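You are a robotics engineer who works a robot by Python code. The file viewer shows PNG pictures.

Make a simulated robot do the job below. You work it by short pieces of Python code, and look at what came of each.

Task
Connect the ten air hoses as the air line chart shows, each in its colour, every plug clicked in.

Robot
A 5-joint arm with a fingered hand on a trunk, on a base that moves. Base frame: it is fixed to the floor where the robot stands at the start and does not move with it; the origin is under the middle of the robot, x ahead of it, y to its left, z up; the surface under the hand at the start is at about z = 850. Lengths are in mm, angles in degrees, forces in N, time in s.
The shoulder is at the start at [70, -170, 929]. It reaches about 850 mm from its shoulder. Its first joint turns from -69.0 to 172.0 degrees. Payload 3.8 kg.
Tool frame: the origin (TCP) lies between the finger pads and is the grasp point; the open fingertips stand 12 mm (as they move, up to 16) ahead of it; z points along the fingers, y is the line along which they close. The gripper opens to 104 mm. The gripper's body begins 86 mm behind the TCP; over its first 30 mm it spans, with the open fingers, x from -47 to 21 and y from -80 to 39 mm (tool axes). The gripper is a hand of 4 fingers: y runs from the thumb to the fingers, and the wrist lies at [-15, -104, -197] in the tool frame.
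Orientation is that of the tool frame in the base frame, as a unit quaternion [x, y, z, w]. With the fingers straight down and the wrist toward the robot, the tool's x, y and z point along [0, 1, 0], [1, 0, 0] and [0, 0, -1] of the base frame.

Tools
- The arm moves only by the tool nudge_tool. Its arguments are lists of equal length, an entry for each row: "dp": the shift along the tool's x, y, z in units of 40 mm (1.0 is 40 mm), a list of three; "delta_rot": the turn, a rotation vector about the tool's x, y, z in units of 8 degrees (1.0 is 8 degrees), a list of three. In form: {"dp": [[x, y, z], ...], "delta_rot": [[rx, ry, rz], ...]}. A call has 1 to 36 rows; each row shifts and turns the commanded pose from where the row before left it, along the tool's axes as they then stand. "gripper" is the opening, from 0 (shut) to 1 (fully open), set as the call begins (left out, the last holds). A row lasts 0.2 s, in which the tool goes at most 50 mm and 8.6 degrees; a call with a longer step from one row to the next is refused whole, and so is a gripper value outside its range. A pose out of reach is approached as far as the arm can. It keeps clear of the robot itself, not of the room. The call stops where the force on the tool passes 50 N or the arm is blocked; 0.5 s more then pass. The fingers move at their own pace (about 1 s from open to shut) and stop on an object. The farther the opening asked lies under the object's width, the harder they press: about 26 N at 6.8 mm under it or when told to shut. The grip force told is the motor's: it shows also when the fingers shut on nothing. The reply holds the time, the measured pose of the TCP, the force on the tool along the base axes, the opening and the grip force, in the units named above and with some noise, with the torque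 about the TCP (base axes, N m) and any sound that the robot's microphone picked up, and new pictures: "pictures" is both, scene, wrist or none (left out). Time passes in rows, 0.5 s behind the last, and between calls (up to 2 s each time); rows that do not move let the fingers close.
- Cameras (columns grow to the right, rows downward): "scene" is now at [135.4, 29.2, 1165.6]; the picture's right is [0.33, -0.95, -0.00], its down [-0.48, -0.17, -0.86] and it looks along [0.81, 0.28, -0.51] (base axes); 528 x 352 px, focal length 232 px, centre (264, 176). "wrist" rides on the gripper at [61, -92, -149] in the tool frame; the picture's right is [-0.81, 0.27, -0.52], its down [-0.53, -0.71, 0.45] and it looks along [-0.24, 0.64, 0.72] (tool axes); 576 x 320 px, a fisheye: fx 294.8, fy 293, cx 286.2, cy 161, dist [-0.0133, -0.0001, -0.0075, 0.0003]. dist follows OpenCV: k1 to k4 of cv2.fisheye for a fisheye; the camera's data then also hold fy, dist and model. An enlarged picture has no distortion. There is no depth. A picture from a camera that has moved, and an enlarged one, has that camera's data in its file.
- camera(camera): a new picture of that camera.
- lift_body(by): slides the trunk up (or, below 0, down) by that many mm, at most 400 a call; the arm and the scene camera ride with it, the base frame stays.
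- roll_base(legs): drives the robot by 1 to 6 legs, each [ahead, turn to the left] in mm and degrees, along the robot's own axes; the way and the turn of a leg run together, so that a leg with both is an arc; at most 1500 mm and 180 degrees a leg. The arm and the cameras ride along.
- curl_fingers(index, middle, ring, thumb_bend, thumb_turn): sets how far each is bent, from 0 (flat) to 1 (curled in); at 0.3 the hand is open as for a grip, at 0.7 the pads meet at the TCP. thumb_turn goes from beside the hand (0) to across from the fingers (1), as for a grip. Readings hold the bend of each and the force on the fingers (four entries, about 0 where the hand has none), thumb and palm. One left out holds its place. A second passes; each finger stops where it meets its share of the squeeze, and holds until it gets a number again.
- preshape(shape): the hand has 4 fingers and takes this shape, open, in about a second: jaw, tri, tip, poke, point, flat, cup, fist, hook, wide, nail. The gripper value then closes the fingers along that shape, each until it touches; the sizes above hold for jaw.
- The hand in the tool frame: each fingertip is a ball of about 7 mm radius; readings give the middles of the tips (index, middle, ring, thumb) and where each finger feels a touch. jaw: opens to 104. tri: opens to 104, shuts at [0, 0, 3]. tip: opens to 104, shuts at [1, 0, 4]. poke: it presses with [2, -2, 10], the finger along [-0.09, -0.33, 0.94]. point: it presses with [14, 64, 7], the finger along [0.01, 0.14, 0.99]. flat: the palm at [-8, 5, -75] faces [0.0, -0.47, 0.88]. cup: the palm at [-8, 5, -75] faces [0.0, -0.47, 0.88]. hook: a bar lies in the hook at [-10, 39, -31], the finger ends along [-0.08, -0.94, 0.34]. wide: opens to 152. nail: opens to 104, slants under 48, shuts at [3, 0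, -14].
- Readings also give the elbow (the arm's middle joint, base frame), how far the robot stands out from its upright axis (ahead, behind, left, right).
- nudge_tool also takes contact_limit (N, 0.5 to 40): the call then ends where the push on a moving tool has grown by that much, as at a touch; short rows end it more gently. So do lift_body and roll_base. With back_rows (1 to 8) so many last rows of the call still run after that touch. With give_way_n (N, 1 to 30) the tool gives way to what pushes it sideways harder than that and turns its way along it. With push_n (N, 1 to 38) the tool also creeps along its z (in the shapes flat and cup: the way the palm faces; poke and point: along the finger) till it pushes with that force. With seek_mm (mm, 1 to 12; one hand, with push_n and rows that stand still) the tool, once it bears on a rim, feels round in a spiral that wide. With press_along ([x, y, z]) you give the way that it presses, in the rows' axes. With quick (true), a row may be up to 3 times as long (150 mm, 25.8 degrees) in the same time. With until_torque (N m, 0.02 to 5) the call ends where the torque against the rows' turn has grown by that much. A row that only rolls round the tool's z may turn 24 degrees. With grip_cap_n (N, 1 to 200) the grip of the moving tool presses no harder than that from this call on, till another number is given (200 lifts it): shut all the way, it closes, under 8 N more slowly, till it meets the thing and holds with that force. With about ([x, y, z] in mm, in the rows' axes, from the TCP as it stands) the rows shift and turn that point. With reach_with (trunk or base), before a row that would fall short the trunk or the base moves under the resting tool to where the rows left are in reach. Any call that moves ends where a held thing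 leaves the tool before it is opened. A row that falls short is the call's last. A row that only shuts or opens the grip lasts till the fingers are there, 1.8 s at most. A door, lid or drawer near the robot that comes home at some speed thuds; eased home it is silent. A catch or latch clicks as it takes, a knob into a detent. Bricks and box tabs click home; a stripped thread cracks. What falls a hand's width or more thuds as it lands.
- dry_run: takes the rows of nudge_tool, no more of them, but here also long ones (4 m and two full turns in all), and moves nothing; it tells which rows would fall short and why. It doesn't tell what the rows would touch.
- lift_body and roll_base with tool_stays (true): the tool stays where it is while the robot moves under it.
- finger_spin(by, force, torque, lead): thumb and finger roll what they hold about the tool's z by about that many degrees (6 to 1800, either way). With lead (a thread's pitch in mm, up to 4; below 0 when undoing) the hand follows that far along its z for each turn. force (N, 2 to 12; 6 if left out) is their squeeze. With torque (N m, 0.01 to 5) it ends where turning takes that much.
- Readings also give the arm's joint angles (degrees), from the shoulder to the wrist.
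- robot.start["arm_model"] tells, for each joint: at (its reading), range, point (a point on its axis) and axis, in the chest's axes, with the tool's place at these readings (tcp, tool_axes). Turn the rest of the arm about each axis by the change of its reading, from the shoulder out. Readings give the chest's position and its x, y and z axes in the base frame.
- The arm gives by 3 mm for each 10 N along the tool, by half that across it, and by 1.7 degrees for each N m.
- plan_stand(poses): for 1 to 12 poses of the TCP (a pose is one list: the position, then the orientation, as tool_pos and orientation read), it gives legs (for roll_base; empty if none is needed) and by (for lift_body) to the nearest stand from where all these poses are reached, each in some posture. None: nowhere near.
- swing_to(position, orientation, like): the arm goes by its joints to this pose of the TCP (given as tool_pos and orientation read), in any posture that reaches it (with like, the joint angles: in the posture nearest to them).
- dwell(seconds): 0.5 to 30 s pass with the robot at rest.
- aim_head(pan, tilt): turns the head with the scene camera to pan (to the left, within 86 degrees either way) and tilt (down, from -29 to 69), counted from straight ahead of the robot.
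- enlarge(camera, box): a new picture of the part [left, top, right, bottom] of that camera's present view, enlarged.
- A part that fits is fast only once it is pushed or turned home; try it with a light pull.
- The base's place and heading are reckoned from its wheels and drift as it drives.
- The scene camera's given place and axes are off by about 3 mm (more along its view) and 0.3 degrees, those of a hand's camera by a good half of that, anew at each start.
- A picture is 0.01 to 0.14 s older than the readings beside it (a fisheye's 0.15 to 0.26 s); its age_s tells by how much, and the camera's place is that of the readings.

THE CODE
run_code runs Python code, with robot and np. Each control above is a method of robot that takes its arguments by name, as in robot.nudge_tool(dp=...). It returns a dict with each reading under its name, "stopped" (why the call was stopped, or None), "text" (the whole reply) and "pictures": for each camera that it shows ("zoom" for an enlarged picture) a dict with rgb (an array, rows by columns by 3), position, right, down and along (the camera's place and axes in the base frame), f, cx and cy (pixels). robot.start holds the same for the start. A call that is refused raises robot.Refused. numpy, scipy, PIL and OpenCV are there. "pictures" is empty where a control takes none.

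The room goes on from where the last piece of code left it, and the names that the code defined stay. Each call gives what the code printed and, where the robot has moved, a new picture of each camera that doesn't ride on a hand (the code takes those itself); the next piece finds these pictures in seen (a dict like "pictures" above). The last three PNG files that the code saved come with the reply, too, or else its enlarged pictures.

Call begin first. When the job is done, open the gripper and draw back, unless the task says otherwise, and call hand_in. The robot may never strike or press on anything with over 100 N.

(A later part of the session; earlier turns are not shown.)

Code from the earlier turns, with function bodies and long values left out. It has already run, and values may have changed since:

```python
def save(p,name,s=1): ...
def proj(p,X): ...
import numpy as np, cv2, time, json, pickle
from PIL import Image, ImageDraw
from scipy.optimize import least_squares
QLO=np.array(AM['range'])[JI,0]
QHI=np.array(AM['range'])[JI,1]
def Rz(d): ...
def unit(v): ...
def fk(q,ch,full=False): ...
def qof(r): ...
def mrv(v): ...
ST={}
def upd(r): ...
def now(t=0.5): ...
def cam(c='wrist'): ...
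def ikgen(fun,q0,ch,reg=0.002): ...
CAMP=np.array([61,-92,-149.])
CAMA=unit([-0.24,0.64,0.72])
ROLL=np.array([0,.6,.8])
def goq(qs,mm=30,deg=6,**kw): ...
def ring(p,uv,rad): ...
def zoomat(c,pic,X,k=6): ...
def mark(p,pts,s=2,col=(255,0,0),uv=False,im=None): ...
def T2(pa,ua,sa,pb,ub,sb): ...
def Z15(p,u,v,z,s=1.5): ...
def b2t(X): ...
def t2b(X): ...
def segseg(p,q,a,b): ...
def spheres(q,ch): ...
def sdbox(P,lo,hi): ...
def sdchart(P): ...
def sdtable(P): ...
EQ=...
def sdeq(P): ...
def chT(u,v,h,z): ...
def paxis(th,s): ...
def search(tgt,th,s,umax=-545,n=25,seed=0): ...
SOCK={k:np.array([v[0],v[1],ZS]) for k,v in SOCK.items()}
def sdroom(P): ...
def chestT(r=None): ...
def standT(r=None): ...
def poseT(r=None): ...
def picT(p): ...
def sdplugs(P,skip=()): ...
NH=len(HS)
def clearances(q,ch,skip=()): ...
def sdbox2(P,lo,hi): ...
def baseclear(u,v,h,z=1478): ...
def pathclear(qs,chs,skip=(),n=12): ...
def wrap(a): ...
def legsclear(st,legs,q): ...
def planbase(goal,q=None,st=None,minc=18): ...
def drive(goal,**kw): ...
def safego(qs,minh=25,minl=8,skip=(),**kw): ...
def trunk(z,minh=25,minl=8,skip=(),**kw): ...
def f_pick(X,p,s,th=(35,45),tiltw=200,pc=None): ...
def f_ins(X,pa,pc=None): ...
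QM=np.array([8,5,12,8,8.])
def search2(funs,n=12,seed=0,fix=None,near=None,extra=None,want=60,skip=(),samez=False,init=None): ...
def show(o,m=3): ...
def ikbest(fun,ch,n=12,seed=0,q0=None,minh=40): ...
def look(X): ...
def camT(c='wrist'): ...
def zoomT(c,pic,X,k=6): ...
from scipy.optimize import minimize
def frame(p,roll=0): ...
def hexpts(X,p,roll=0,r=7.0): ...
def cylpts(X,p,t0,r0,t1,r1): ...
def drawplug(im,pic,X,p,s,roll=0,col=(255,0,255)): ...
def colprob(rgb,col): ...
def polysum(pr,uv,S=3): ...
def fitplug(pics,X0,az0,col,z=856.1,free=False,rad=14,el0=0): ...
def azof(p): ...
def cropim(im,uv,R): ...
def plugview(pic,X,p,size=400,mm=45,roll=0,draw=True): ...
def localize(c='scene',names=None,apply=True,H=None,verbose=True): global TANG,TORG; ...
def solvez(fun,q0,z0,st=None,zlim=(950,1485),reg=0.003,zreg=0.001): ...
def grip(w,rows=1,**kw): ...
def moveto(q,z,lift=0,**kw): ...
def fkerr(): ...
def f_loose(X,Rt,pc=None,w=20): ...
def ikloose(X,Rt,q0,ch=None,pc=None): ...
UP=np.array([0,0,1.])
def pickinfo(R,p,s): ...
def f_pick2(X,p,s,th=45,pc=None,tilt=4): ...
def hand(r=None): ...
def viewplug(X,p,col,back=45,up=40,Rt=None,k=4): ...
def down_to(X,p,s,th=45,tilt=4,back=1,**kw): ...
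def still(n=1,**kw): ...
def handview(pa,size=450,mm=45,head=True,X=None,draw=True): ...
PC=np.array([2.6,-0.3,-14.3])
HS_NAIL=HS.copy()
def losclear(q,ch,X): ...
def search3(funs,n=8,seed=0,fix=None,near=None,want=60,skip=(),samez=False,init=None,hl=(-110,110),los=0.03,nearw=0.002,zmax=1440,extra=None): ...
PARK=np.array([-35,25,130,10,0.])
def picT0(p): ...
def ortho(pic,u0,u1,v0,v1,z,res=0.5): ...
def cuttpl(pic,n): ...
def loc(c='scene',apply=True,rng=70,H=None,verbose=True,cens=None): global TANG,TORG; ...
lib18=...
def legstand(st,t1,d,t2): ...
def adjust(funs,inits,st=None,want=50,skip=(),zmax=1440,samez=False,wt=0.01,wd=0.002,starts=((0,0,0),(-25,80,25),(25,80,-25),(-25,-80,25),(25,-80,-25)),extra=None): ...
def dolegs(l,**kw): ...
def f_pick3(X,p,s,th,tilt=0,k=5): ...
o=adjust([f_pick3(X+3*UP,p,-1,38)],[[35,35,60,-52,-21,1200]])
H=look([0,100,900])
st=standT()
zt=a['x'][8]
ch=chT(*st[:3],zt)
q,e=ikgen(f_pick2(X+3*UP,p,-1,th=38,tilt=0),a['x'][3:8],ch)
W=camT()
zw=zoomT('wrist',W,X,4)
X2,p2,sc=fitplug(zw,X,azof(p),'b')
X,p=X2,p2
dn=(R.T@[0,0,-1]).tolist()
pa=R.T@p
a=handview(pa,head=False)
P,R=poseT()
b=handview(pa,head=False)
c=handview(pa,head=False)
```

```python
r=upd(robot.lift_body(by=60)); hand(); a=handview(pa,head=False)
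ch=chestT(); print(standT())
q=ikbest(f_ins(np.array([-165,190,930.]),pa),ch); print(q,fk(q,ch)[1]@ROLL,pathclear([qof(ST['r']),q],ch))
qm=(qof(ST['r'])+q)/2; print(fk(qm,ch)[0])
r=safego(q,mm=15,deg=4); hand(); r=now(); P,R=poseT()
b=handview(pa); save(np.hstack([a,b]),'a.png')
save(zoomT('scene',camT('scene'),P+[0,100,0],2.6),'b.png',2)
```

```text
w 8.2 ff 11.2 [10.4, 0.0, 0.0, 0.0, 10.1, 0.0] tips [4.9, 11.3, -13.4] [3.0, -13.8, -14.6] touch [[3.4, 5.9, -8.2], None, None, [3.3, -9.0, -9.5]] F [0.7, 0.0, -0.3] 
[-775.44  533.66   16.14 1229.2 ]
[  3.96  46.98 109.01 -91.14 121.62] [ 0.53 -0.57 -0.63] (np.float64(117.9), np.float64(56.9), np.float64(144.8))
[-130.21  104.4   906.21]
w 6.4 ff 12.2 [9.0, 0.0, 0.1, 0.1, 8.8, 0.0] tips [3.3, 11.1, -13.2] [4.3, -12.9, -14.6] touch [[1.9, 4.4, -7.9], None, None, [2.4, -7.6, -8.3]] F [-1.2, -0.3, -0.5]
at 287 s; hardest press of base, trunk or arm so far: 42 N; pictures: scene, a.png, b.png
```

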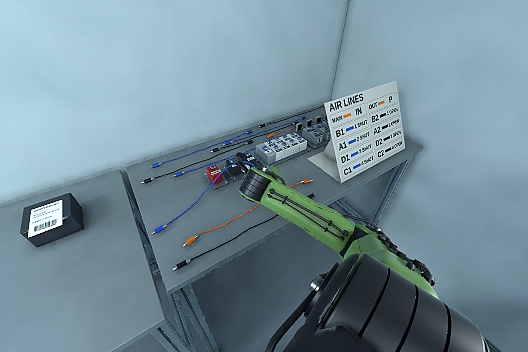

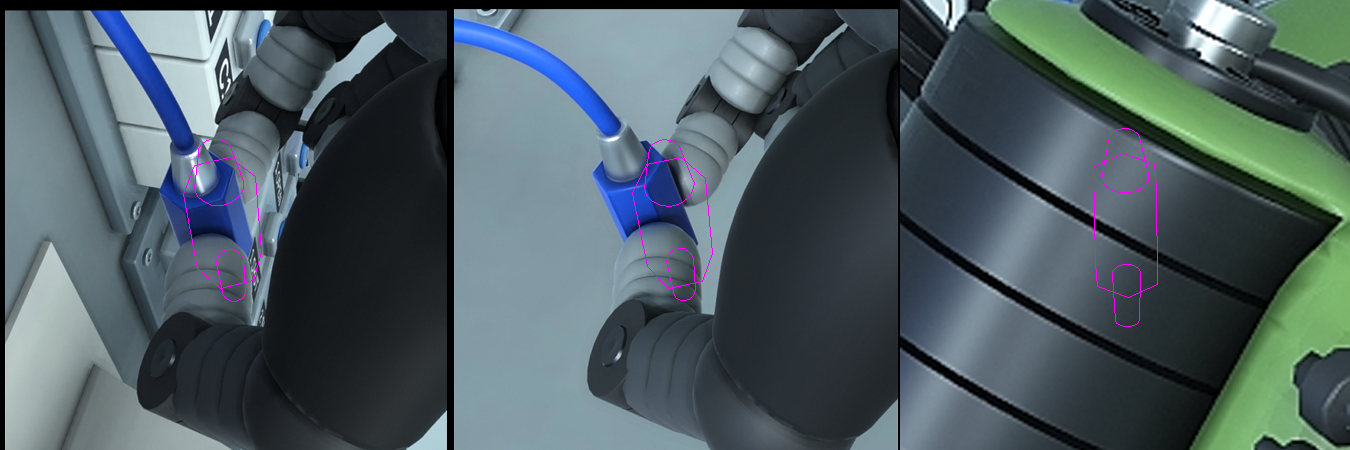

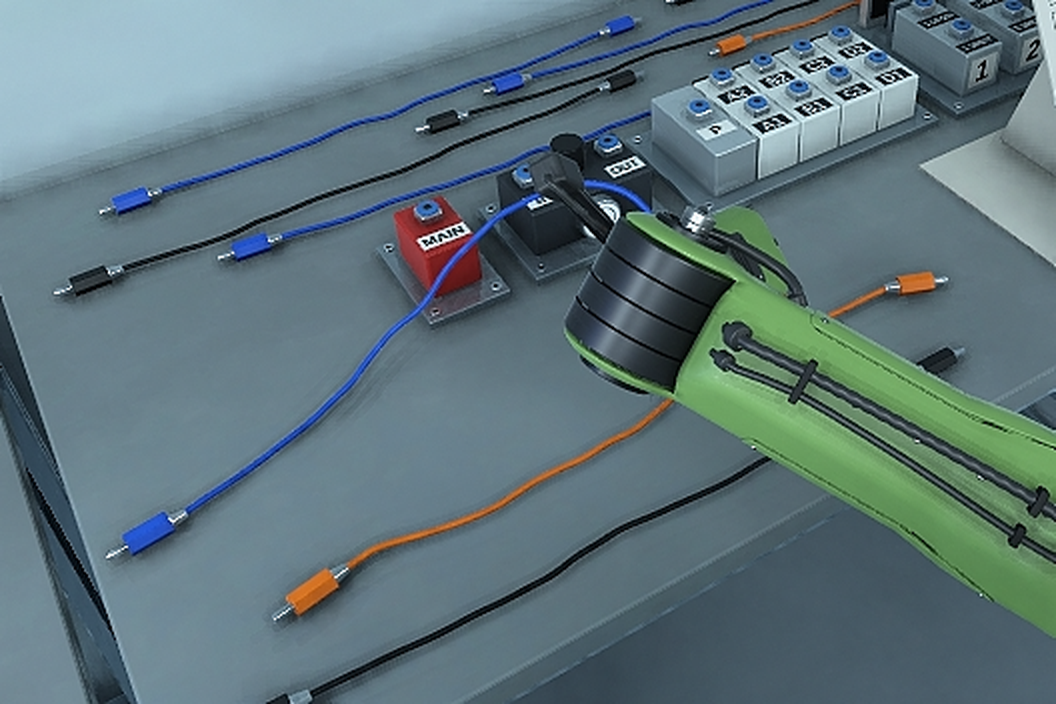

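```python
lib19=r'''
from scipy.ndimage import map_coordinates
def pictool(pic,r=None):
    P,R=poseT(r); p=dict(pic); p['position']=R.T@(pic['position']-P)
    for k in ('right','down','along'): p[k]=R.T@pic[k]
    return p
WC0=None
def wristtool(X=None,k=4.5):
    """enlarged wrist picture with its camera given in the tool frame"""
    W=cam(); W=dict(W); W.update(WCAL); X=PC if X is None else X
    z=dict(zoomat('wrist',W,X,k)); z.update(WCAL); return z
def plugframe(x):
    th,yw,ro=np.radians(x[3:6]); p=np.array([-np.sin(th)*np.cos(yw),np.sin(yw),np.cos(th)*np.cos(yw)])
    a=unit(np.array([0,1.,0])-p*p[1]); b=np.cross(p,a); c,s=np.cos(ro),np.sin(ro)
    return np.array(x[:3]),p,a*c+b*s,b*c-a*s
AN6=np.radians(np.arange(6)*60); TS=np.linspace(0.12,0.88,7)
def plugedges(x,o,stem=False):
    X,p,a,b=plugframe(x); rad=np.outer(np.cos(AN6),a)+np.outer(np.sin(AN6),b); V=7.0*rad
    nrm=rad+np.roll(rad,-1,0); nrm/=np.linalg.norm(nrm,axis=1)[:,None]; vis=((o-X-6.06*nrm)*nrm).sum(1)>0
    rear=(o-(X-13*p))@(-p)>0; front=(o-(X+13*p))@p>0
    P=[];D=[];Wt=[]
    def seg(A,B,w,T=TS): P.append(A+np.outer(T,B-A)); D.append(np.tile(unit(B-A),(len(T),1))); Wt.append(np.full(len(T),w))
    for i in range(6):
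        j=(i+1)%6
        if vis[i] or vis[i-1]: seg(X-13*p+V[i],X+13*p+V[i],1. if vis[i]!=vis[i-1] else 0.7,np.linspace(.04,.96,18))
        if rear or vis[i]: seg(X-13*p+V[i],X-13*p+V[j],1. if rear!=vis[i] else 0.8)
        if front or vis[i]: seg(X+13*p+V[i],X+13*p+V[j],1. if front!=vis[i] else 0.5)
    w=o-X; wp=w-p*(w@p); e1=unit(wp); e2=np.cross(p,e1)
    def cone(t0,r0,t1,r1,wt):
        wa=o-(X+t0*p); k=(r1-r0)/(t1-t0); c=np.clip((r0+k*(wa@p))/np.linalg.norm(wp),-.95,.95); s=np.sqrt(1-c*c)
        for sg in (1,-1):
            d=c*e1+sg*s*e2; seg(X+t0*p+r0*d,X+t1*p+r1*d,wt,np.linspace(.1,.95,10))
    def arc(t,r,a0,a1,n,wt):
        an=np.radians(np.linspace(a0,a1,n)); P.append(X+t*p+r*(np.outer(np.cos(an),e1)+np.outer(np.sin(an),e2))); D.append(-np.outer(np.sin(an),e1)+np.outer(np.cos(an),e2)); Wt.append(np.full(n,wt))
    cone(-13,CR0,-23,CR1,1.); arc(-13,CR0,-80,80,14,1.); arc(-23,CR1,-80,80,8,0.5)
    cone(-23,2.0,-27,2.0,0.6)
    if stem: cone(14,2.8,24.5,2.8,1.); arc(25,2.5,-70,70,5,1.) if front else arc(25,2.5,110,250,5,1.)
    return np.vstack(P),np.vstack(D),np.concatenate(Wt)
CR0,CR1=4.6,2.9
def occl(P,o,tips):
    th=np.array(tips[3]); ix=np.array(tips[0])
    S_=[(th,8.),(th+[0,-8,-3.5],8.5),(th+[0,-16,-7],9.5),(ix,7.),(np.array([3,-34,-80.]),22),(np.array([2,-42,-56.]),13),(np.array([2,-41,-40.]),11)]
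    d=P-o; L=np.linalg.norm(d,axis=1); d=d/L[:,None]; m=np.zeros(len(P),bool)
    for c,r in S_:
        t=d@(c-o); m|=(np.linalg.norm(c-o-d*t[:,None],axis=1)<r)&(t<L)
    return m
def gradmaps(rgb,sig):
    im=np.log(rgb.astype(np.float32)+18); im=cv2.GaussianBlur(im,(0,0),sig)
    gx=cv2.Sobel(im,cv2.CV_32F,1,0,ksize=3)/8*sig; gy=cv2.Sobel(im,cv2.CV_32F,0,1,ksize=3)/8*sig
    return np.dstack([(gx*gx).sum(2),(gx*gy).sum(2),(gy*gy).sum(2)])
def edgescore(x,pic,G,tips,stem=False):
    o=pic['position']; P,D,Wt=plugedges(x,o,stem); m=~occl(P,o,tips) if tips is not None else np.ones(len(P),bool)
    P,D,Wt=P[m],D[m],Wt[m]
    if len(P)<15: return 0
    uv=proj(pic,P); t=proj(pic,P+0.3*D)-uv; t/=np.linalg.norm(t,axis=1)[:,None]+1e-9
    g=cv2.remap(G,uv[:,0].astype(np.float32)[None],uv[:,1].astype(np.float32)[None],cv2.INTER_LINEAR)[0]
    nn=g[:,0]*t[:,1]**2-2*g[:,1]*t[:,0]*t[:,1]+g[:,2]*t[:,0]**2; tt=g[:,0]+g[:,2]-nn
    e=np.maximum(np.sqrt(np.maximum(nn,0))-1.5*np.sqrt(np.maximum(tt,0)),0)
    return float((Wt*(e/(e+0.06))).sum()/(Wt.sum()+25))
def fithand(x0=None,pic=None,n=24,spread=1.,seed=0,stem=False):
    pic=pic or wristtool(); ST['zt']=pic; tips=ST['r']['fingertips']; mid=(np.array(tips[0])+np.array(tips[3]))/2
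    x0=np.r_[mid+[0,0,2],45,0,0] if x0 is None else np.array(x0,float)
    Gs=[gradmaps(pic['rgb'],s) for s in (4,2,1.1)]; rng=np.random.default_rng(seed)
    def prior(x):
        X,p,a,b=plugframe(x); c=X+p*((mid-X)@p)-mid
        return 0.012*(c[1]/1.0)**2+0.004*(x[4]/6)**2+0.01*max(0,np.hypot(c[0],c[2])-5)**2
    def run(x,G,st,it):
        s=minimize(lambda y:prior(y)-edgescore(y,pic,G,tips,stem),x,method='Nelder-Mead',options=dict(initial_simplex=np.vstack([x,x+np.diag(np.array([1.5,1,1.5,6,4,12])*st)]),maxfev=it,xatol=.02,fatol=1e-4)); return s.fun,s.x
    C=x0+rng.normal(size=(500,6))*np.array([2.5,0.7,2.5,12,3,0])*spread; C[:,5]=rng.uniform(-30,30,500); C[0]=x0
    C=sorted(C,key=lambda y:prior(y)-edgescore(y,pic,Gs[0],tips,stem))[:n//2]
    L=sorted([run(y,Gs[0],1,110) for y in C],key=lambda a:a[0])[:5]
    L=sorted([run(y,Gs[1],.6,170) for f,y in L],key=lambda a:a[0])[:2]
    L=sorted([run(y,Gs[2],.3,220) for f,y in L],key=lambda a:a[0]); f,x=L[0]
    X,p,a,b=plugframe(x); print(f'inhand c={X} th={x[3]:.1f} yaw={x[4]:.1f} roll={(x[5]+30)%60-30:.0f} tip={X+25.5*p} score={-f:.2f} alt={L[1][1][3]:.1f} mid={mid} grip at {(mid-X)@p:.1f}')
    return x
def fitview(x,pic=None,size=450,mm=36,draw=True):
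    pic=pic or ST['zt']; X,p,a,b=plugframe(x); uv=proj(pic,PC); sc=np.linalg.norm(proj(pic,PC+pic['right'])-uv); s=size/(2*mm*sc); o=uv-mm*sc
    im=Image.fromarray(cv2.warpAffine(pic['rgb'],np.array([[s,0,-o[0]*s],[0,s,-o[1]*s]]),(size,size),flags=cv2.INTER_CUBIC)); d=ImageDraw.Draw(im)
    if draw:
        P,D,Wt=plugedges(x,pic['position'],True); m=occl(P,pic['position'],ST['r']['fingertips'])
        for (u,v),k in zip((proj(pic,P)-o)*s,m): d.rectangle([u-.5,v-.5,u+.5,v+.5],fill=(255,255,0) if k else (255,0,255))
    return np.array(im)
'''
open('lib19.py','w').write(lib19); exec(lib19)
L=[]
for i in range(12):
    r=now(); L.append(pictool(camT(),r))
WCAL={k:np.mean([l[k] for l in L],0) for k in ('position','right','down','along')}; print(WCAL, np.std([l['position'] for l in L],0))
t0=time.time(); x=fithand(); print(time.time()-t0); hand()
save(np.hstack([fitview(x,size=600),fitview(x,size=600,draw=False)]),'a.png')
```

```text
{'position': array([  61.83,  -91.16, -150.89]), 'right': array([-0.81,  0.27, -0.52]), 'down': array([-0.53, -0.71,  0.46]), 'along': array([-0.25,  0.65,  0.72])} [0.02 0.   0.02]
inhand c=[  4.72  -0.97 -18.1 ] th=31.4 yaw=-1.5 roll=-25 tip=[-8.57 -1.65  3.66] score=0.14 alt=30.1 mid=[  2.75  -1.3  -15.4 ] grip at 3.3
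8.204330444335938
w 0.1 ff 26.1 [0.1, 0.0, 0.0, 0.1, 0.0, 0.1] tips [3.8, 3.2, -14.5] [1.7, -5.8, -16.3] touch None F [0.05, -0.08, 0.3]
at 297 s; hardest press of base, trunk or arm so far: 42 N; pictures: scene, a.png
```

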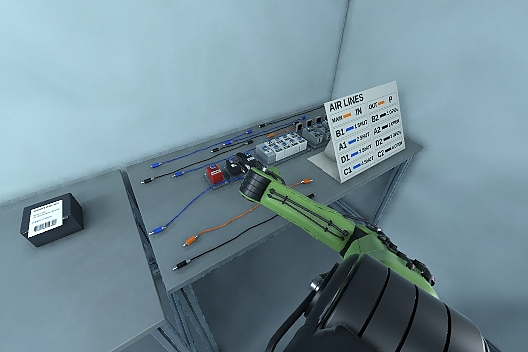

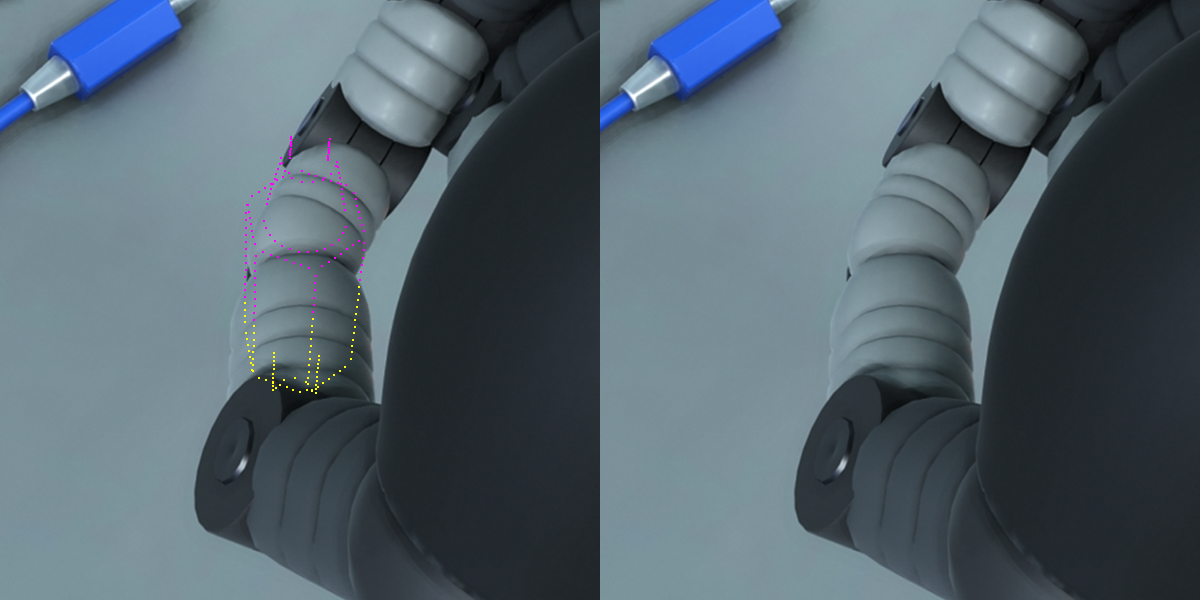

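```python
r=grip(24,3); r=trunk(1440); r=safego([[0,35,120,-30,40],PARK],mm=40)
H=look([-150,350,860]); loc(H=H); z=zoomT('scene',H,[-150,330,860],2.4); save(z,'a.png',2)
z=zoomT('scene',H,[-205,462,857]); X,p,sc=fitplug(z,[-205,462,856],110,'o',rad=20); print(X,azof(p),sc)
HS_NAIL[21]=[63,-99,-157,21]
o=adjust([f_pick3(X+2*UP,p,1,84),f_ins(SOCK['MAIN']+[0,0,18],paxis(80,1))],[[20,10,70,-70,30,1300],[20,20,70,10,-80,1200]]); show(o,3)
```

```text
loc n=15/15 score=0.92 rot=-0.05 shift=[-0.56  0.29] res=1.2 MAIN IN OUT P A1 A2 B1 C1 D1 B2 C2 D2 1O 1S 2O
[-205.49  461.25  856.1 ] 99.59560382331632 134.01357111969838
c=0.07 hard=247 low=6 base=67 e=0.1 legs=[ -4. -33. -14.] stand=[-809.  527.   -2.] | q=[29, -11, 95, -89, -7, 1178] az=17 | q=[50, 2, 46, -14, -83, 1169] az=-4
c=0.07 hard=247 low=6 base=67 e=0.1 legs=[  4. -46. -21.] stand=[-820.  518.   -1.] | q=[30, -11, 92, -86, -6, 1188] az=17 | q=[52, 2, 44, -14, -82, 1159] az=-3
c=0.08 hard=247 low=6 base=67 e=0.1 legs=[-10.  -6.  -8.] stand=[-782.  533.   -2.] | q=[25, -12, 100, -90, -8, 1190] az=17 | q=[43, 2, 53, -14, -82, 1200] az=-4
at 310 s; hardest press of base, trunk or arm so far: 42 N; pictures: scene, a.png
```

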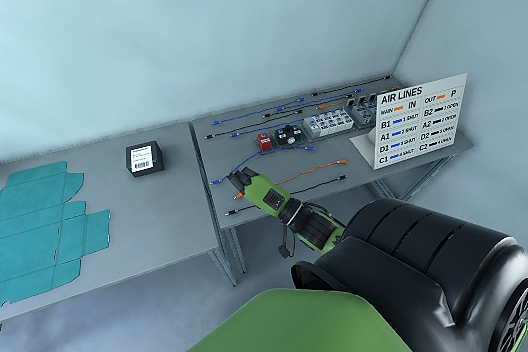

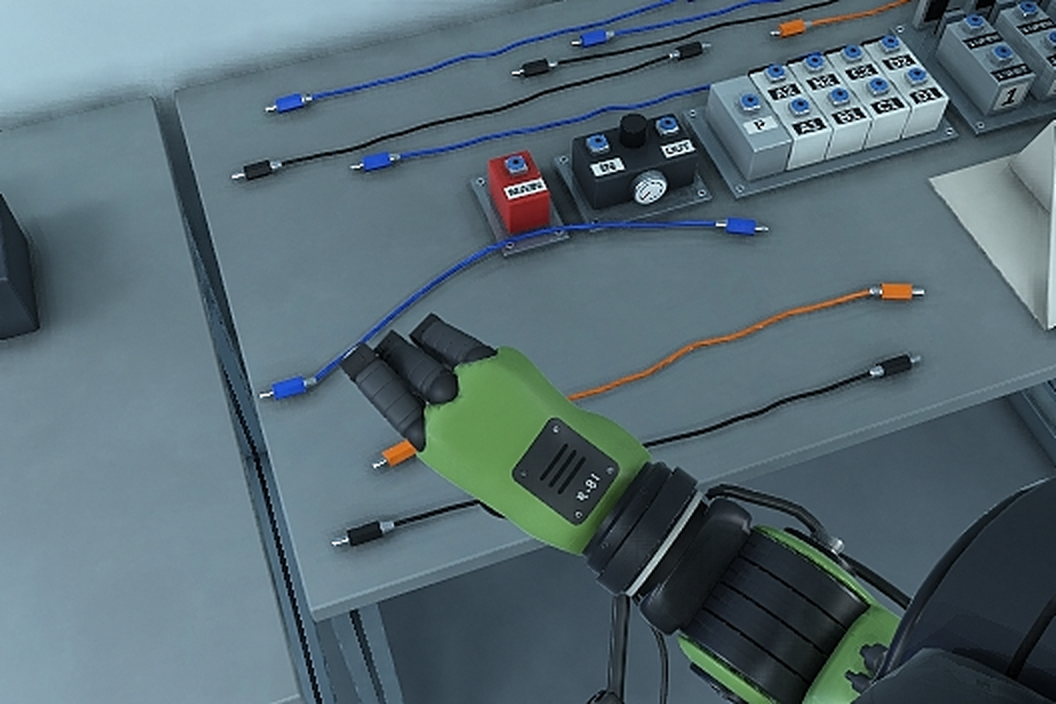

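```python
r=dolegs([0,0,-18]); H=look([0,100,900]); loc(H=H)
A=[];B=[];Q=[]
for i in range(8):
    r=now(); A.append(np.r_[r['tool_pos'],r['chest position'],qof(r)]); B.append(cam()['position'])
print(np.array(A).std(0),np.array(B).std(0)); print(np.array(A)[:4],np.array(B)[:4])
print([cam()['position'] for i in range(3)])
ch=chestT(); VQ=[]
tg=np.array([20,120,900.])
for cpos,roll in [([-120,250,1120],0),([-150,300,1080],-90),([-100,200,1150],90),([-170,150,1060],-60),([-60,330,1170],40),([-200,380,1050],120),([-130,100,1130],-130),([-190,260,1010],-85)]:
    def f(P,R,cpos=cpos):
        c=P+R@CAMP; d=R.T@unit(tg-c)
        return np.r_[0.1*(c-cpos),60*(d-unit(CAMA-0.45*WCAL['right']))]
    best=None
    for zt in (1250,1350,1440):
        ch=chT(*standT()[:3],zt)
        s=least_squares(lambda q:np.r_[f(*fk(q,ch)),0.5*(q[4]-roll),0.3*max(0,-85-q[3])],[40,20,60,-50,roll],bounds=(QLO+8,QHI-8)); c=[a.min() for a in clearances(s.x,ch)]
        if min(c)>35 and (best is None or s.cost<best[0]): best=(s.cost,s.x,zt,c)
    print(best); VQ.append(best)
```

```text
legs [[0.0, -18.0]] stand [-777.4  535.1   -2.6 1440.8] 
loc n=13/14 score=0.93 rot=0.50 shift=[4.65 5.61] res=1.2 MAIN IN OUT P A1 A2 B1 C1 D1 B2 C2 D2 1O 1S
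[0.04 0.   0.   0.   0.   0.   0.   0.   0.   0.   0.  ] [0.03 0.   0.  ]
[[  92.2  615.4 1159.1 -317.5  775.9 1440.8  -35.1   25.   129.8   10.     0.1]
 [  92.2  615.4 1159.1 -317.5  775.9 1440.8  -35.1   25.   129.8   10.     0.1]
 [  92.3  615.4 1159.1 -317.5  775.9 1440.8  -35.1   25.   129.8   10.     0.1]
 [  92.3  615.4 1159.1 -317.5  775.9 1440.8  -35.1   25.   129.8   10.     0.1]] [[ -88.   614.1 1121.3]
 [ -87.9  614.1 1121.3]
 [ -87.9  614.1 1121.3]
 [ -87.9  614.1 1121.3]]
[array([ -87.9,  614.1, 1121.3]), array([ -87.9,  614.1, 1121.3]), array([ -87.9,  614.1, 1121.3])]
(np.float64(13.802299741481843), array([ 54.17,  21.9 ,  59.85, -68.03,  -0.32]), 1250, [np.float64(171.8794617146127), np.float64(123.80577802603277)])
(np.float64(31.081035601643283), array([ 54.44,   9.92,  61.24, -62.64, -89.77]), 1250, [np.float64(274.2765389778605), np.float64(110.59372993478232)])
(np.float64(4.032379847789693), array([ 43.12,  18.28,  58.63, -80.42,  90.  ]), 1350, [np.float64(188.1831972289252), np.float64(102.69171142065248)])
(np.float64(13.919570661307233), array([ 65.4 ,  14.74,  10.  , -17.24, -59.71]), 1350, [np.float64(228.1003236353132), np.float64(92.39628227358254)])
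(np.float64(110.82733286071996), array([ 51.7 ,  22.34,  69.56, -87.87,  39.14]), 1250, [np.float64(163.79071415347377), np.float64(134.60614544559633)])
(np.float64(154.04646455254502), array([ 19.36,  18.23, 100.46, -77.54, 119.28]), 1250, [np.float64(248.178865347807), np.float64(57.61210789675613)])
(np.float64(44.48459182957471), array([  79.3 ,    8.14,   10.  ,  -55.49, -131.08]), 1250, [np.float64(263.50705949142434), np.float64(75.05424876081143)])
(np.float64(9.138107938922861), array([ 40.  ,  12.09,  73.78, -45.52, -84.93]), 1250, [np.float64(272.30883009167144), np.float64(87.01325080430676)])
at 317 s; hardest press of base, trunk or arm so far: 42 N; pictures: scene, 369_zoom.png, 370_zoom.png, 371_zoom.png
```

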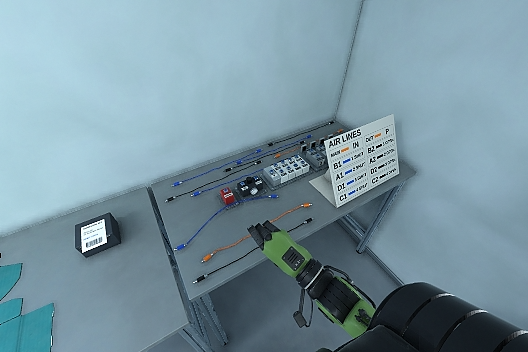

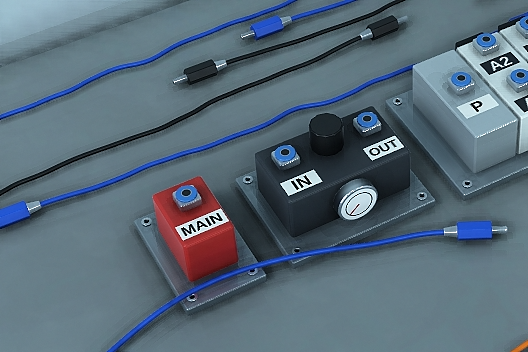

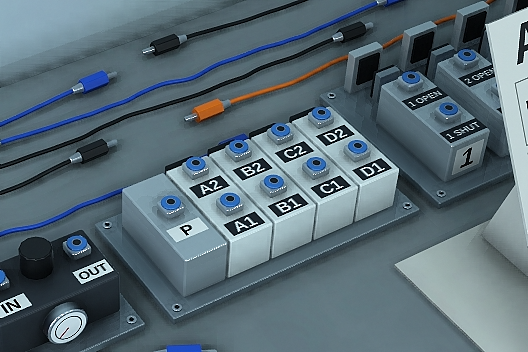

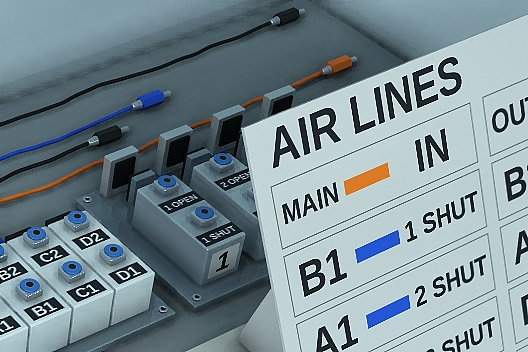

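```python
def tiny(): Image.new('RGB',(8,8)).save('t.png')
OBS=[]
def gather(tag):
    r=now(); W=camT(); P,R=poseT(); got=[]
    for cen in ([20,240,908],[20,100,908],[25,-60,908],[25,-260,908]):
        cen=np.array(cen,float); u,v=proj(W,cen)
        if not(10<u<566 and 10<v<310): continue
        z=zoomT('wrist',W,cen,3.5)
        for n,s in SOCK.items():
            if n in got: continue
            uv=proj(z,s); sc=np.linalg.norm(proj(z,s+z['right'])-uv)
            if not(15<uv[0]<z['rgb'].shape[1]-15 and 15<uv[1]<z['rgb'].shape[0]-15): continue
            d=s-z['position']; 
            if -d[2]/np.linalg.norm(d)<0.35: continue
            b=ring(z,uv,8*sc*np.linalg.norm(d)/max(d@z['along'],1)*0+8*sc)
            if b and b[3]<9*sc:
                dc=np.array([(b[0]-z['cx'])/z['f'],(b[1]-z['cy'])/z['f'],1]); Rc=np.array([z['right'],z['down'],z['along']]).T
                OBS.append((tag,n,unit(dc),z['position'].copy(),Rc)); got.append(n)
    print(tag,qof(r),got)
r=safego(VQ[2][1],mm=40); r=trunk(1350); gather(0)
r=safego(VQ[3][1],mm=40); gather(1)
r=safego(VQ[0][1],mm=40); gather(2); r=trunk(1250); gather(3)
for i in (4,1,6,7): r=safego(VQ[i][1],mm=40); gather(i+10)
r=safego(VQ[5][1]+[15,0,0,0,0],mm=40); gather(20)
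tiny()
```

```text
0 [ 43.1  18.3  58.9 -80.5  89.8] ['MAIN', 'IN', 'OUT', 'P', 'A1', 'A2', 'B1', 'C1', 'D1', 'B2', 'C2', 'D2']
1 [ 64.2  14.8  12.7 -19.1 -59.4] ['OUT', 'P', 'A2', 'A1', 'B1', 'C1', 'B2', 'C2', 'D2']
2 [ 53.8  21.9  60.  -67.7   0. ] ['IN', 'OUT', 'P', 'A1', 'A2', 'B1', 'C1', 'B2', 'C2', '3S']
3 [ 54.   21.9  59.8 -67.6   0. ] ['IN', 'OUT', 'P', 'A1', 'A2', 'B2']
14 [ 51.6  22.3  69.7 -87.8  39.1] ['MAIN', 'IN', 'OUT', 'P', 'A2', 'A1', 'B1', 'B2', 'C2', 'D2']
11 [ 54.4  10.   61.4 -63.  -89.7] ['MAIN', 'IN', 'OUT', 'P', 'A1', 'A2', 'B2', 'B1', 'C1', 'C2', 'D2']
16 [  76.8    8.    15.2  -58.  -130.9] ['MAIN', 'IN', 'OUT', 'P', 'A2', 'A1', 'B1', 'C1', 'B2', 'C2', 'D2']
17 [ 40.3  12.2  73.7 -46.  -84.8] ['MAIN', 'IN', 'OUT', 'P', 'A1']
20 [ 34.   18.3 100.4 -76.9 119.6] ['MAIN', 'A1', 'A2', 'B1', 'C1', 'D1', 'B2', 'C2', 'D2', '1S', '1O']
at 357 s; hardest press of base, trunk or arm so far: 42 N; pictures: scene, t.png
```

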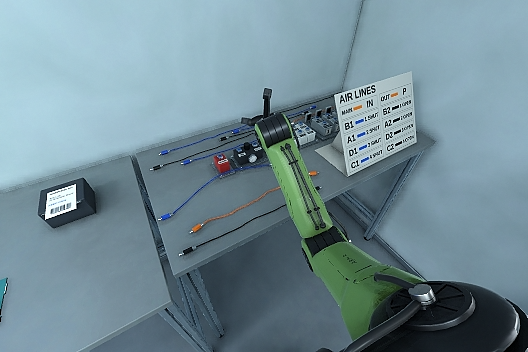

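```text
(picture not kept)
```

```python
OB=[o for o in OBS if o[1] not in ('3S',)]
tags=sorted({o[0] for o in OB}); names=sorted({o[1] for o in OB})
def res(x,wv=0.3,full=False):
    dR=mrv(x[:3]); dt=x[3:6]; R2=Rz(x[8]); out=[]
    V=x[10:10+6*len(tags)].reshape(-1,6); Sx=x[10+6*len(tags):].reshape(-1,2)
    for t,n,dc,o,Rc in OB:
        i=tags.index(t); s=R2@(SOCK[n]+np.r_[Sx[names.index(n)],0])+[x[6],x[7],x[9]]
        oo=o+Rc@dt+V[i,:3]; Rr=mrv(V[i,3:])@Rc@dR; c=Rr.T@(s-oo)
        out.append((unit(c)-dc)[:2]*np.linalg.norm(c)/0.15)
    out=np.array(out)
    if full: return out*0.15
    return np.r_[out.ravel(),x[:3]/0.2,x[3:6]/2,(V[:,:3]/0.7).ravel(),(V[:,3:]/0.1).ravel(),Sx.ravel()/0.6]
s=least_squares(res,np.zeros(10+6*len(tags)+2*len(names)),loss='soft_l1'); x=s.x
cov=np.linalg.inv(s.jac.T@s.jac); print('cam rot',x[:3],'trans',x[3:6],'table',x[6:10]); print('sd',np.sqrt(np.diag(cov))[:10])
print(x[10:10+6*len(tags)].reshape(-1,6)); print(dict(zip(names,x[10+6*len(tags):].reshape(-1,2).round(2).tolist()))); print('rms',res(x,full=True).std())
xb=x.copy(); tiny()
```

```text
cam rot [-0.02  0.06  0.01] trans [-0.73  1.01 -0.53] table [-3.02  3.44  0.03  1.97]
sd [0.07 0.06 0.09 0.61 0.4  1.2  1.01 0.57 0.15 0.98]
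[[ 0.63 -0.15 -0.61  0.04 -0.01  0.01]
 [-0.67 -0.32 -0.03 -0.01  0.02 -0.05]
 [-0.06  0.7   0.92 -0.02 -0.03 -0.01]
 [ 0.78  0.12 -0.15  0.06 -0.02  0.06]
 [ 0.09  0.33  0.05  0.04  0.01 -0.02]
 [-1.14 -0.14 -0.7  -0.07  0.12  0.04]
 [ 0.66  0.25  0.19  0.02 -0.07  0.06]
 [-0.36 -0.19  0.06 -0.01  0.   -0.01]
 [-0.1  -0.44  0.29 -0.01 -0.02 -0.12]]
{'1O': [0.73, -0.04], '1S': [0.6, -0.06], 'A1': [0.18, 0.08], 'A2': [0.03, -0.11], 'B1': [-0.02, -0.01], 'B2': [-0.18, -0.03], 'C1': [-0.16, -0.02], 'C2': [-0.31, 0.03], 'D1': [-0.32, 0.05], 'D2': [-0.47, 0.08], 'IN': [0.44, 0.27], 'MAIN': [-0.03, -0.57], 'OUT': [0.14, 0.05], 'P': [-0.3, 0.15]}
rms 0.023754617577883854
at 357 s; hardest press of base, trunk or arm so far: 42 N; pictures: t.png
```

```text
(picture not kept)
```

```python
ZS=910.; ZL=900.
for n in SOCK: SOCK[n][2]=ZS
for n,d in zip(names,xb[10+6*len(tags):].reshape(-1,2)): SOCK[n][:2]+=d
for n in ('2','3','4'): SOCK[n+'S'][0]+=0.6; SOCK[n+'O'][0]+=0.7
EQ=[(a,list(b[:2])+[b[2]+ (1 if b[2]>905 else 0)]) for a,b in EQ]
CDT=xb[3:6].copy(); CDR=mrv(xb[:3])
lib20=r'''
def fixw(p):
    p=dict(p); Rc=np.array([p['right'],p['down'],p['along']]).T; p['position']=np.array(p['position'])+Rc@CDT; Rc=Rc@CDR
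    p['right'],p['down'],p['along']=Rc[:,0],Rc[:,1],Rc[:,2]; return p
def cam(c='wrist'):
    p=robot.camera(camera=c)['pictures'][c]; return fixw(p) if c=='wrist' else p
def zoom(c,box):
    p=robot.enlarge(camera=c,box=[float(b) for b in box])['pictures']['zoom']; return fixw(p) if c=='wrist' else p
def tiny(): Image.new('RGB',(8,8)).save('t.png')
'''
open('lib20.py','w').write(lib20); exec(lib20)
WCAL={k:v for k,v in fixw(WCAL).items()}; print(WCAL)
loc('wrist'); loc('wrist',apply=False)
st=standT(); X=np.array([-205.5,461.2,856.1]); p=Rz(99.6)@[1,0,0]
ch=chT(*st[:3],1190); q,e=ikgen(f_pick2(X+2*UP,p,1,th=80,tilt=0),[25,-12,100,-90,-8],ch); Rt=fk(q,ch)[1]; print(q,pickinfo(Rt,p,1))
qv=ikloose(X+40*UP-45*p,Rt,q,chT(*st[:3],1230))
r=trunk(1320); r=safego(qv,mm=40); r=trunk(1230)
X,p,sc,zw=viewplug(X,p,'o',Rt=Rt); assert sc>110
save(plugview(zw,X,p),'a.png')
```

```text
{'position': array([  62.01,  -92.42, -150.43]), 'right': array([-0.81,  0.27, -0.52]), 'down': array([-0.53, -0.71,  0.46]), 'along': array([-0.25,  0.65,  0.72])}
loc n=8/8 score=0.97 rot=-0.27 shift=[ 2.86 -5.12] res=0.6 A2 B1 C1 D1 B2 C2 D2 1O
loc n=8/8 score=0.97 rot=-0.00 shift=[-0.03  0.05] res=0.6 A2 B1 C1 D1 B2 C2 D2 1O
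[ 22.85 -12.16 103.2  -90.61  -7.47] {'th': 83.2, 'yaw': -1.0, 'tilt': -0.1}
plug [-201.94  457.28  856.1 ] 101.6 172
at 365 s; hardest press of base, trunk or arm so far: 42 N; pictures: scene, a.png
```

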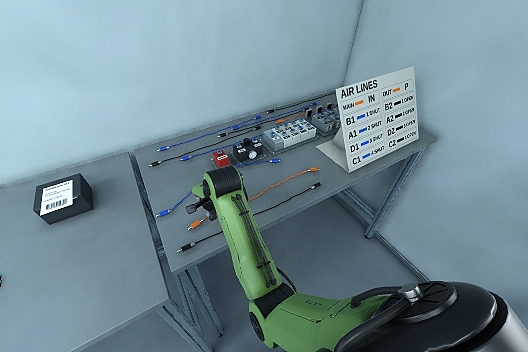

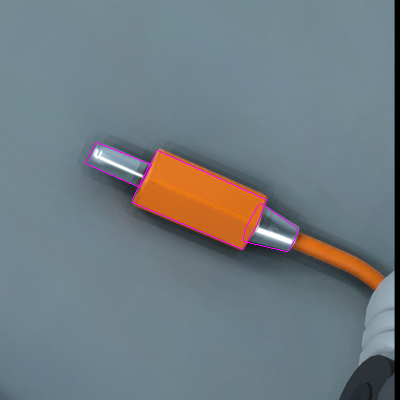

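```python
lib21=r'''
def closeon(cap0=6,push=3):
    P,R=poseT(); dn=(R.T@[0,0,-1]).tolist()
    still(7,gripper=0,grip_cap_n=cap0,push_n=push,press_along=dn); hand()
    still(5,gripper=0,grip_cap_n=200,push_n=push,press_along=dn); hand()
def x_from(X,p):
    P,R=poseT(); c=R.T@(X-P); pt=R.T@p
    return np.r_[c,np.degrees(np.arctan2(-pt[0],pt[2])),np.degrees(np.arcsin(pt[1])),0]
'''
open('lib21.py','w').write(lib21); exec(lib21)
down_to(X,p,1,th=82,tilt=0,back=4); closeon(); x0=x_from(X,p); print(x0)
r=upd(robot.lift_body(by=40)); hand(); r=now()
x=fithand(x0,stem=True,spread=0.6); save(np.hstack([fitview(x),fitview(x,draw=False)]),'a.png')
```

```text
above [ 0.14 -8.92 19.05] {'th': 85.9, 'yaw': -1.8, 'tilt': -0.6}
w 24.7 ff 0.0 [0.3, 0.0, 0.1, 0.0, 0.0, 0.0] tips [1.7, 20.1, -14.0] [2.0, -19.8, -15.3] touch None F [-0.5, 0.2, -0.1] 
down [ 0.52 -9.24  0.95]
w 11.3 ff 6.0 [5.5, 0.1, 0.0, 0.1, 4.9, 0.0] tips [3.2, 12.6, -14.1] [2.9, -14.0, -14.6] touch [[3.1, 8.0, -14.4], None, None, [3.1, -8.2, -12.9]] F [0.31, -0.19, 2.8] 
w 9.1 ff 26.3 [21.4, 0.1, 0.0, 0.0, 21.6, 0.1] tips [3.8, 9.6, -14.7] [1.5, -12.7, -15.2] touch [[3.8, 6.0, -14.5], None, None, [3.3, -7.3, -14.9]] F [-0.13, 0.03, 2.66] 
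[ 11.21   0.52 -13.55 -85.92  -1.75   0.  ]
w 8.6 ff 26.4 [21.5, 0.1, 0.0, 0.0, 20.8, 0.0] tips [3.8, 9.6, -14.7] [3.3, -11.7, -16.5] touch [[4.1, 5.9, -15.6], None, None, [2.8, -7.3, -14.7]] F [0.4, 0.4, 0.7] 
inhand c=[ 12.53   0.61 -13.81] th=-77.4 yaw=3.3 roll=-12 tip=[37.37  2.09 -8.25] score=0.41 alt=-83.2 mid=[  3.55  -1.05 -15.6 ] grip at -9.2
at 374 s; hardest press of base, trunk or arm so far: 42 N; pictures: scene, a.png
```

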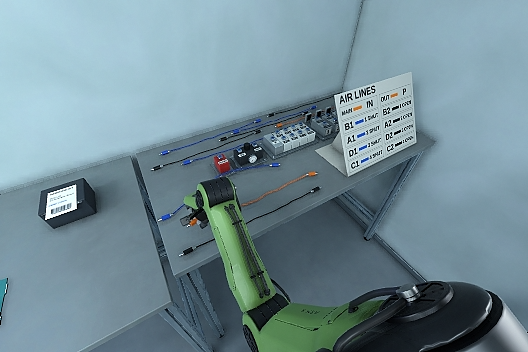

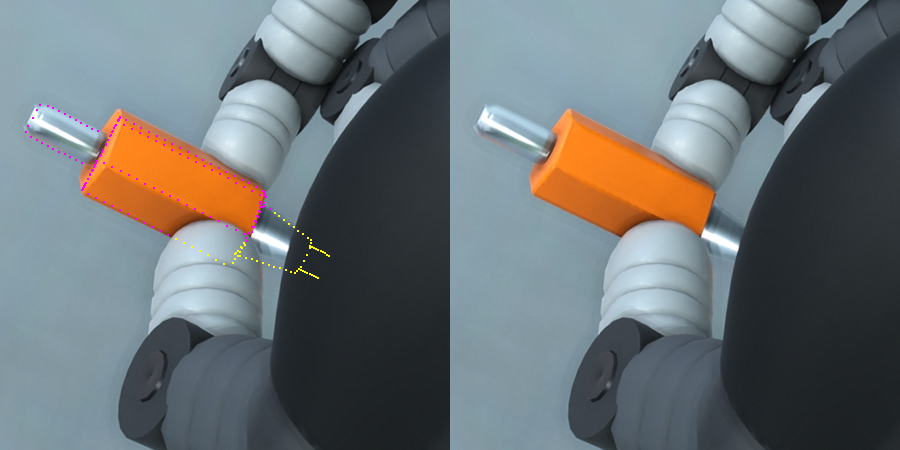

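```python
r=now(8); hand()
t0=time.time(); xs=[fithand(x,stem=True,spread=0.5,n=40,seed=s_) for s_ in (1,2)]; print(time.time()-t0)
save(np.hstack([fitview(xs[0],size=700,mm=38),fitview(xs[1],size=700,mm=38)]),'a.png')
```

```text
w 7.3 ff 25.6 [20.8, 0.0, 0.0, 0.1, 20.6, 0.0] tips [3.0, 9.9, -13.3] [4.6, -12.2, -16.8] touch [[4.1, 6.0, -15.2], None, None, [3.9, -6.7, -14.4]] F [0.03, 0.06, -0.12] 
inhand c=[ 13.14   0.18 -14.7 ] th=-79.5 yaw=4.9 roll=-7 tip=[ 38.12   2.37 -10.08] score=0.41 alt=-82.3 mid=[  3.8   -1.15 -15.05] grip at -9.3
inhand c=[ 13.27   0.04 -14.88] th=-79.6 yaw=4.7 roll=-7 tip=[ 38.26   2.13 -10.29] score=0.41 alt=-83.2 mid=[  3.8   -1.15 -15.05] grip at -9.4
36.406535387039185
at 382 s; hardest press of base, trunk or arm so far: 42 N; pictures: scene, a.png
```

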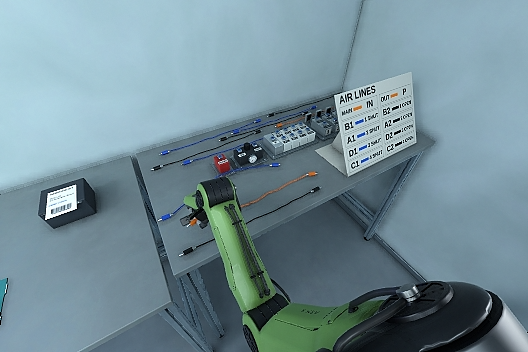

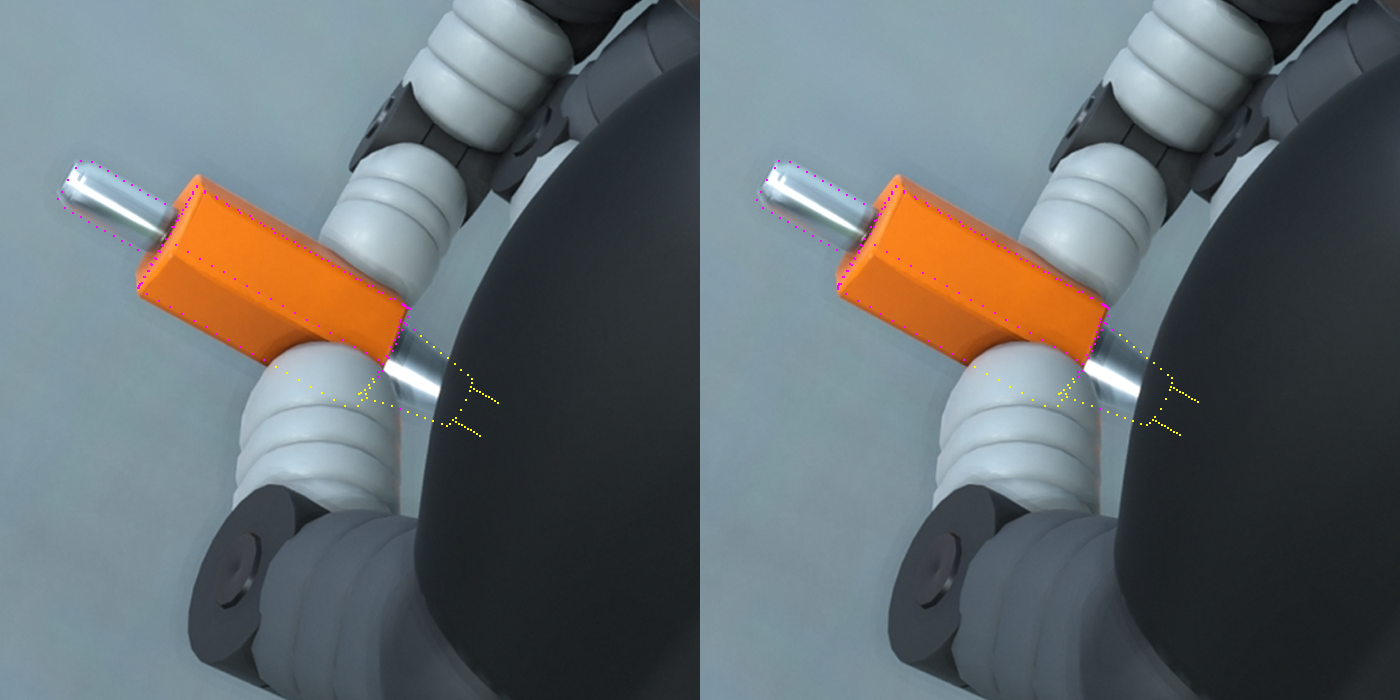

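```python
lib22=r'''
HR=7.0; SR=2.95
def modelpts(x,o,stem=True):
    """edge points in the plug's own frame (t,a,b), their tangents and weights, as seen from o"""
    X,p,a,b=plugframe(x); M=np.array([p,a,b]); oo=M@(o-X)
    rad=np.stack([np.zeros(6),np.cos(AN6),np.sin(AN6)],1); V=HR*rad; nrm=rad+np.roll(rad,-1,0); nrm/=np.linalg.norm(nrm,axis=1)[:,None]
    vis=(nrm@oo)>HR*.866; rear=oo[0]<-13; front=oo[0]>13; ex=np.array([1.,0,0]); P=[];D=[];Wt=[]
    def seg(A,B,w,T=TS): P.append(A+np.outer(T,B-A)); D.append(np.tile(unit(B-A),(len(T),1))); Wt.append(np.full(len(T),w))
    for i in range(6):
        j=(i+1)%6
        if vis[i] or vis[i-1]: seg(V[i]-13*ex,V[i]+13*ex,1. if vis[i]!=vis[i-1] else 0.45,np.linspace(.05,.95,18))
        if rear or vis[i]: seg(V[i]-13*ex,V[j]-13*ex,1. if rear!=vis[i] else 0.5)
        if front or vis[i]: seg(V[i]+13*ex,V[j]+13*ex,1. if front!=vis[i] else 0.4)
    wp=oo*[0,1,1]; e1=unit(wp); e2=np.cross(ex,e1)
    def cone(t0,r0,t1,r1,wt):
        k=(r1-r0)/(t1-t0); c=np.clip((r0+k*(oo[0]-t0))/np.linalg.norm(wp),-.95,.95); s=np.sqrt(1-c*c)
        for sg in (1,-1): d=c*e1+sg*s*e2; seg(t0*ex+r0*d,t1*ex+r1*d,wt,np.linspace(.1,.95,9))
    def arc(t,r,a0,a1,n,wt):
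        an=np.radians(np.linspace(a0,a1,n)); P.append(t*ex+r*(np.outer(np.cos(an),e1)+np.outer(np.sin(an),e2))); D.append(-np.outer(np.sin(an),e1)+np.outer(np.cos(an),e2)); Wt.append(np.full(n,wt))
    cone(-13,CR0,-23,CR1,.8); cone(-23,2.0,-27,2.0,0.5)
    if rear: arc(-13,CR0,-80,80,14,.8); arc(-23,CR1,-80,80,8,0.3)
    cone(14,SR,24,SR,.8)
    if front: arc(13,SR,-60,60,5,.4)
    P=np.vstack(P);D=np.vstack(D);Wt=np.concatenate(Wt)
    # drop what the hex or the cone itself hides
    d=oo-P; s=np.linspace(1.0,30,24)[None,:,None]; Q=P[:,None]+s*(d/np.linalg.norm(d,axis=1)[:,None])[:,None]
    inhex=(np.abs(Q[...,0])<12.7)&((Q@nrm.T).max(2)<HR*.866-0.35); rr=np.hypot(Q[...,1],Q[...,2])
    incone=(Q[...,0]<-13)&(Q[...,0]>-23)&(rr<CR0+(CR1-CR0)*(-13-Q[...,0])/10-0.3); instem=(Q[...,0]>13)&(Q[...,0]<25)&(rr<SR-0.3)
    k=~(inhex|incone|instem).any(1); return P[k],D[k],Wt[k]
def towo(x,P):
    X,p,a,b=plugframe(x); return X+P@np.array([p,a,b])
def edgeresp(G,uv,nrm,offs):
    Q=(uv[:,None]+offs[None,:,None]*nrm[:,None]).astype(np.float32); g=cv2.remap(G,Q[...,0],Q[...,1],cv2.INTER_LINEAR)
    nx,ny=nrm[:,:1],nrm[:,1:]; nn=g[...,0]*nx*nx+2*g[...,1]*nx*ny+g[...,2]*ny*ny; tt=g[...,0]+g[...,2]-nn
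    return np.maximum(np.sqrt(np.maximum(nn,0))-1.2*np.sqrt(np.maximum(tt,0)),0)
def icp(x,pics,Gs,prior,occf,steps=(14,10,7,5,3,3,2)):
    x=np.array(x,float); hstep=np.array([.05,.05,.05,.2,.2,.2])
    for Rg in steps:
        J=[];e=[];sc=0;tw=0
        for pic,G in zip(pics,Gs):
            o=pic['position']; P,D,Wt=modelpts(x,o); Pw=towo(x,P); k=~occf(Pw,o); P,D,Wt,Pw=P[k],D[k],Wt[k],Pw[k]
            if len(P)<10: continue
            uv=proj(pic,Pw); t=proj(pic,towo(x,P+0.3*D))-uv; t/=np.linalg.norm(t,axis=1)[:,None]+1e-9; nrm=t[:,::-1]*[1,-1]
            px=pic['f']/((Pw.mean(0)-o)@pic['along']); Rp=max(1.5,Rg*px/6); offs=np.linspace(-Rp,Rp,29)
            E=edgeresp(G,uv,nrm,offs); Es=E/(E+0.12)*np.exp(-0.5*(offs/(0.8*Rp))**2); j=Es.argmax(1); st=Es[np.arange(len(j)),j]; d=offs[j]
            w=np.sqrt(Wt*st/(1+(d/(0.45*Rp))**2))/(px*0.25)
            Jm=np.stack([((proj(pic,towo(x+hstep*np.eye(6)[i],P))-uv)*nrm).sum(1)/hstep[i] for i in range(6)],1)
            J.append(Jm*w[:,None]); e.append(d*w); sc+=(Wt*(E[:,12:17].max(1)/(E[:,12:17].max(1)+0.08))).sum(); tw+=Wt.sum()
        if not J: return x,-1
        r0=prior(x); Jp=np.stack([(prior(x+hstep*np.eye(6)[i])-r0)/hstep[i] for i in range(6)],1)
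        x=x+np.linalg.lstsq(np.vstack(J+[Jp,np.diag(0.03/hstep)]),np.concatenate(e+[-r0,np.zeros(6)]),rcond=None)[0]
    return x,sc/(tw+20)-0.003*(prior(x)**2).sum()
def fithand(x0=None,pic=None,n=30,spread=1.,seed=0,stem=True,quiet=False):
    pic=pic or wristtool(); ST['zt']=pic; tips=ST['r']['fingertips']; mid=(np.array(tips[0])+np.array(tips[3]))/2
    x0=np.array(x0,float); G=gradmaps(pic['rgb'],1.2); rng=np.random.default_rng(seed)
    def prior(x):
        X,p,a,b=plugframe(x); c=X+p*((mid-X)@p)-mid
        return np.array([c[1]/0.35,x[4]/2.0,c[0]/2,c[2]/2])
    occf=lambda P,o: occl(P,o,tips)
    C=x0+rng.normal(size=(n,6))*np.array([1.8,0.5,1.8,9,1.5,0])*spread; C[:,5]=np.linspace(-30,30,n); C[0]=x0
    L=sorted([icp(y,[pic],[G],prior,occf) for y in C],key=lambda a:-a[1])[:5]
    L=sorted([icp(y,[pic],[G],prior,occf,(5,4,3,3,2,2,2)) for y,f in L],key=lambda a:-a[1]); x,f=L[0]; x[5]=(x[5]+30)%60-30
    X,p,a,b=plugframe(x); tipsp=np.std([plugframe(l[0])[0]+25.5*plugframe(l[0])[1] for l in L[:3]],0); ST['fs']=f
    if not quiet: print(f'inhand c={X} th={x[3]:.1f} yaw={x[4]:.1f} roll={x[5]:.0f} tip={X+25.5*p} (+-{np.linalg.norm(tipsp):.1f}) score={f:.2f} mid={mid} grip at {(mid-X)@p:.1f}')
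    return x
def fitview(x,pic=None,size=450,mm=36,draw=True):
    pic=pic or ST['zt']; X,p,a,b=plugframe(x); uv=proj(pic,PC); sc=np.linalg.norm(proj(pic,PC+pic['right'])-uv); s=size/(2*mm*sc); o=uv-mm*sc
    im=Image.fromarray(cv2.warpAffine(pic['rgb'],np.array([[s,0,-o[0]*s],[0,s,-o[1]*s]]),(size,size),flags=cv2.INTER_CUBIC)); d=ImageDraw.Draw(im)
    if draw:
        P=towo(x,modelpts(x,pic['position'])[0]); m=occl(P,pic['position'],ST['r']['fingertips'])
        for (u,v),k in zip((proj(pic,P)-o)*s,m): d.rectangle([u-.5,v-.5,u+.5,v+.5],fill=(255,255,0) if k else (0,255,0))
    return np.array(im)
'''
open('lib22.py','w').write(lib22); exec(lib22)
t0=time.time(); xs=[fithand(x,spread=0.6,seed=s_) for s_ in (1,2)]; print(time.time()-t0)
save(fitview(xs[0],size=700,mm=38),'a.png')
```

```text
inhand c=[ 14.24  -0.94 -16.19] th=-85.4 yaw=0.5 roll=-8 tip=[ 39.66  -0.72 -14.16] (+-0.2) score=0.44 mid=[  3.8   -1.15 -15.05] grip at -10.3
inhand c=[ 14.23  -0.89 -16.12] th=-85.0 yaw=0.8 roll=-8 tip=[ 39.63  -0.55 -13.9 ] (+-0.3) score=0.44 mid=[  3.8   -1.15 -15.05] grip at -10.3
11.067460536956787
at 382 s; hardest press of base, trunk or arm so far: 42 N; pictures: a.png
```

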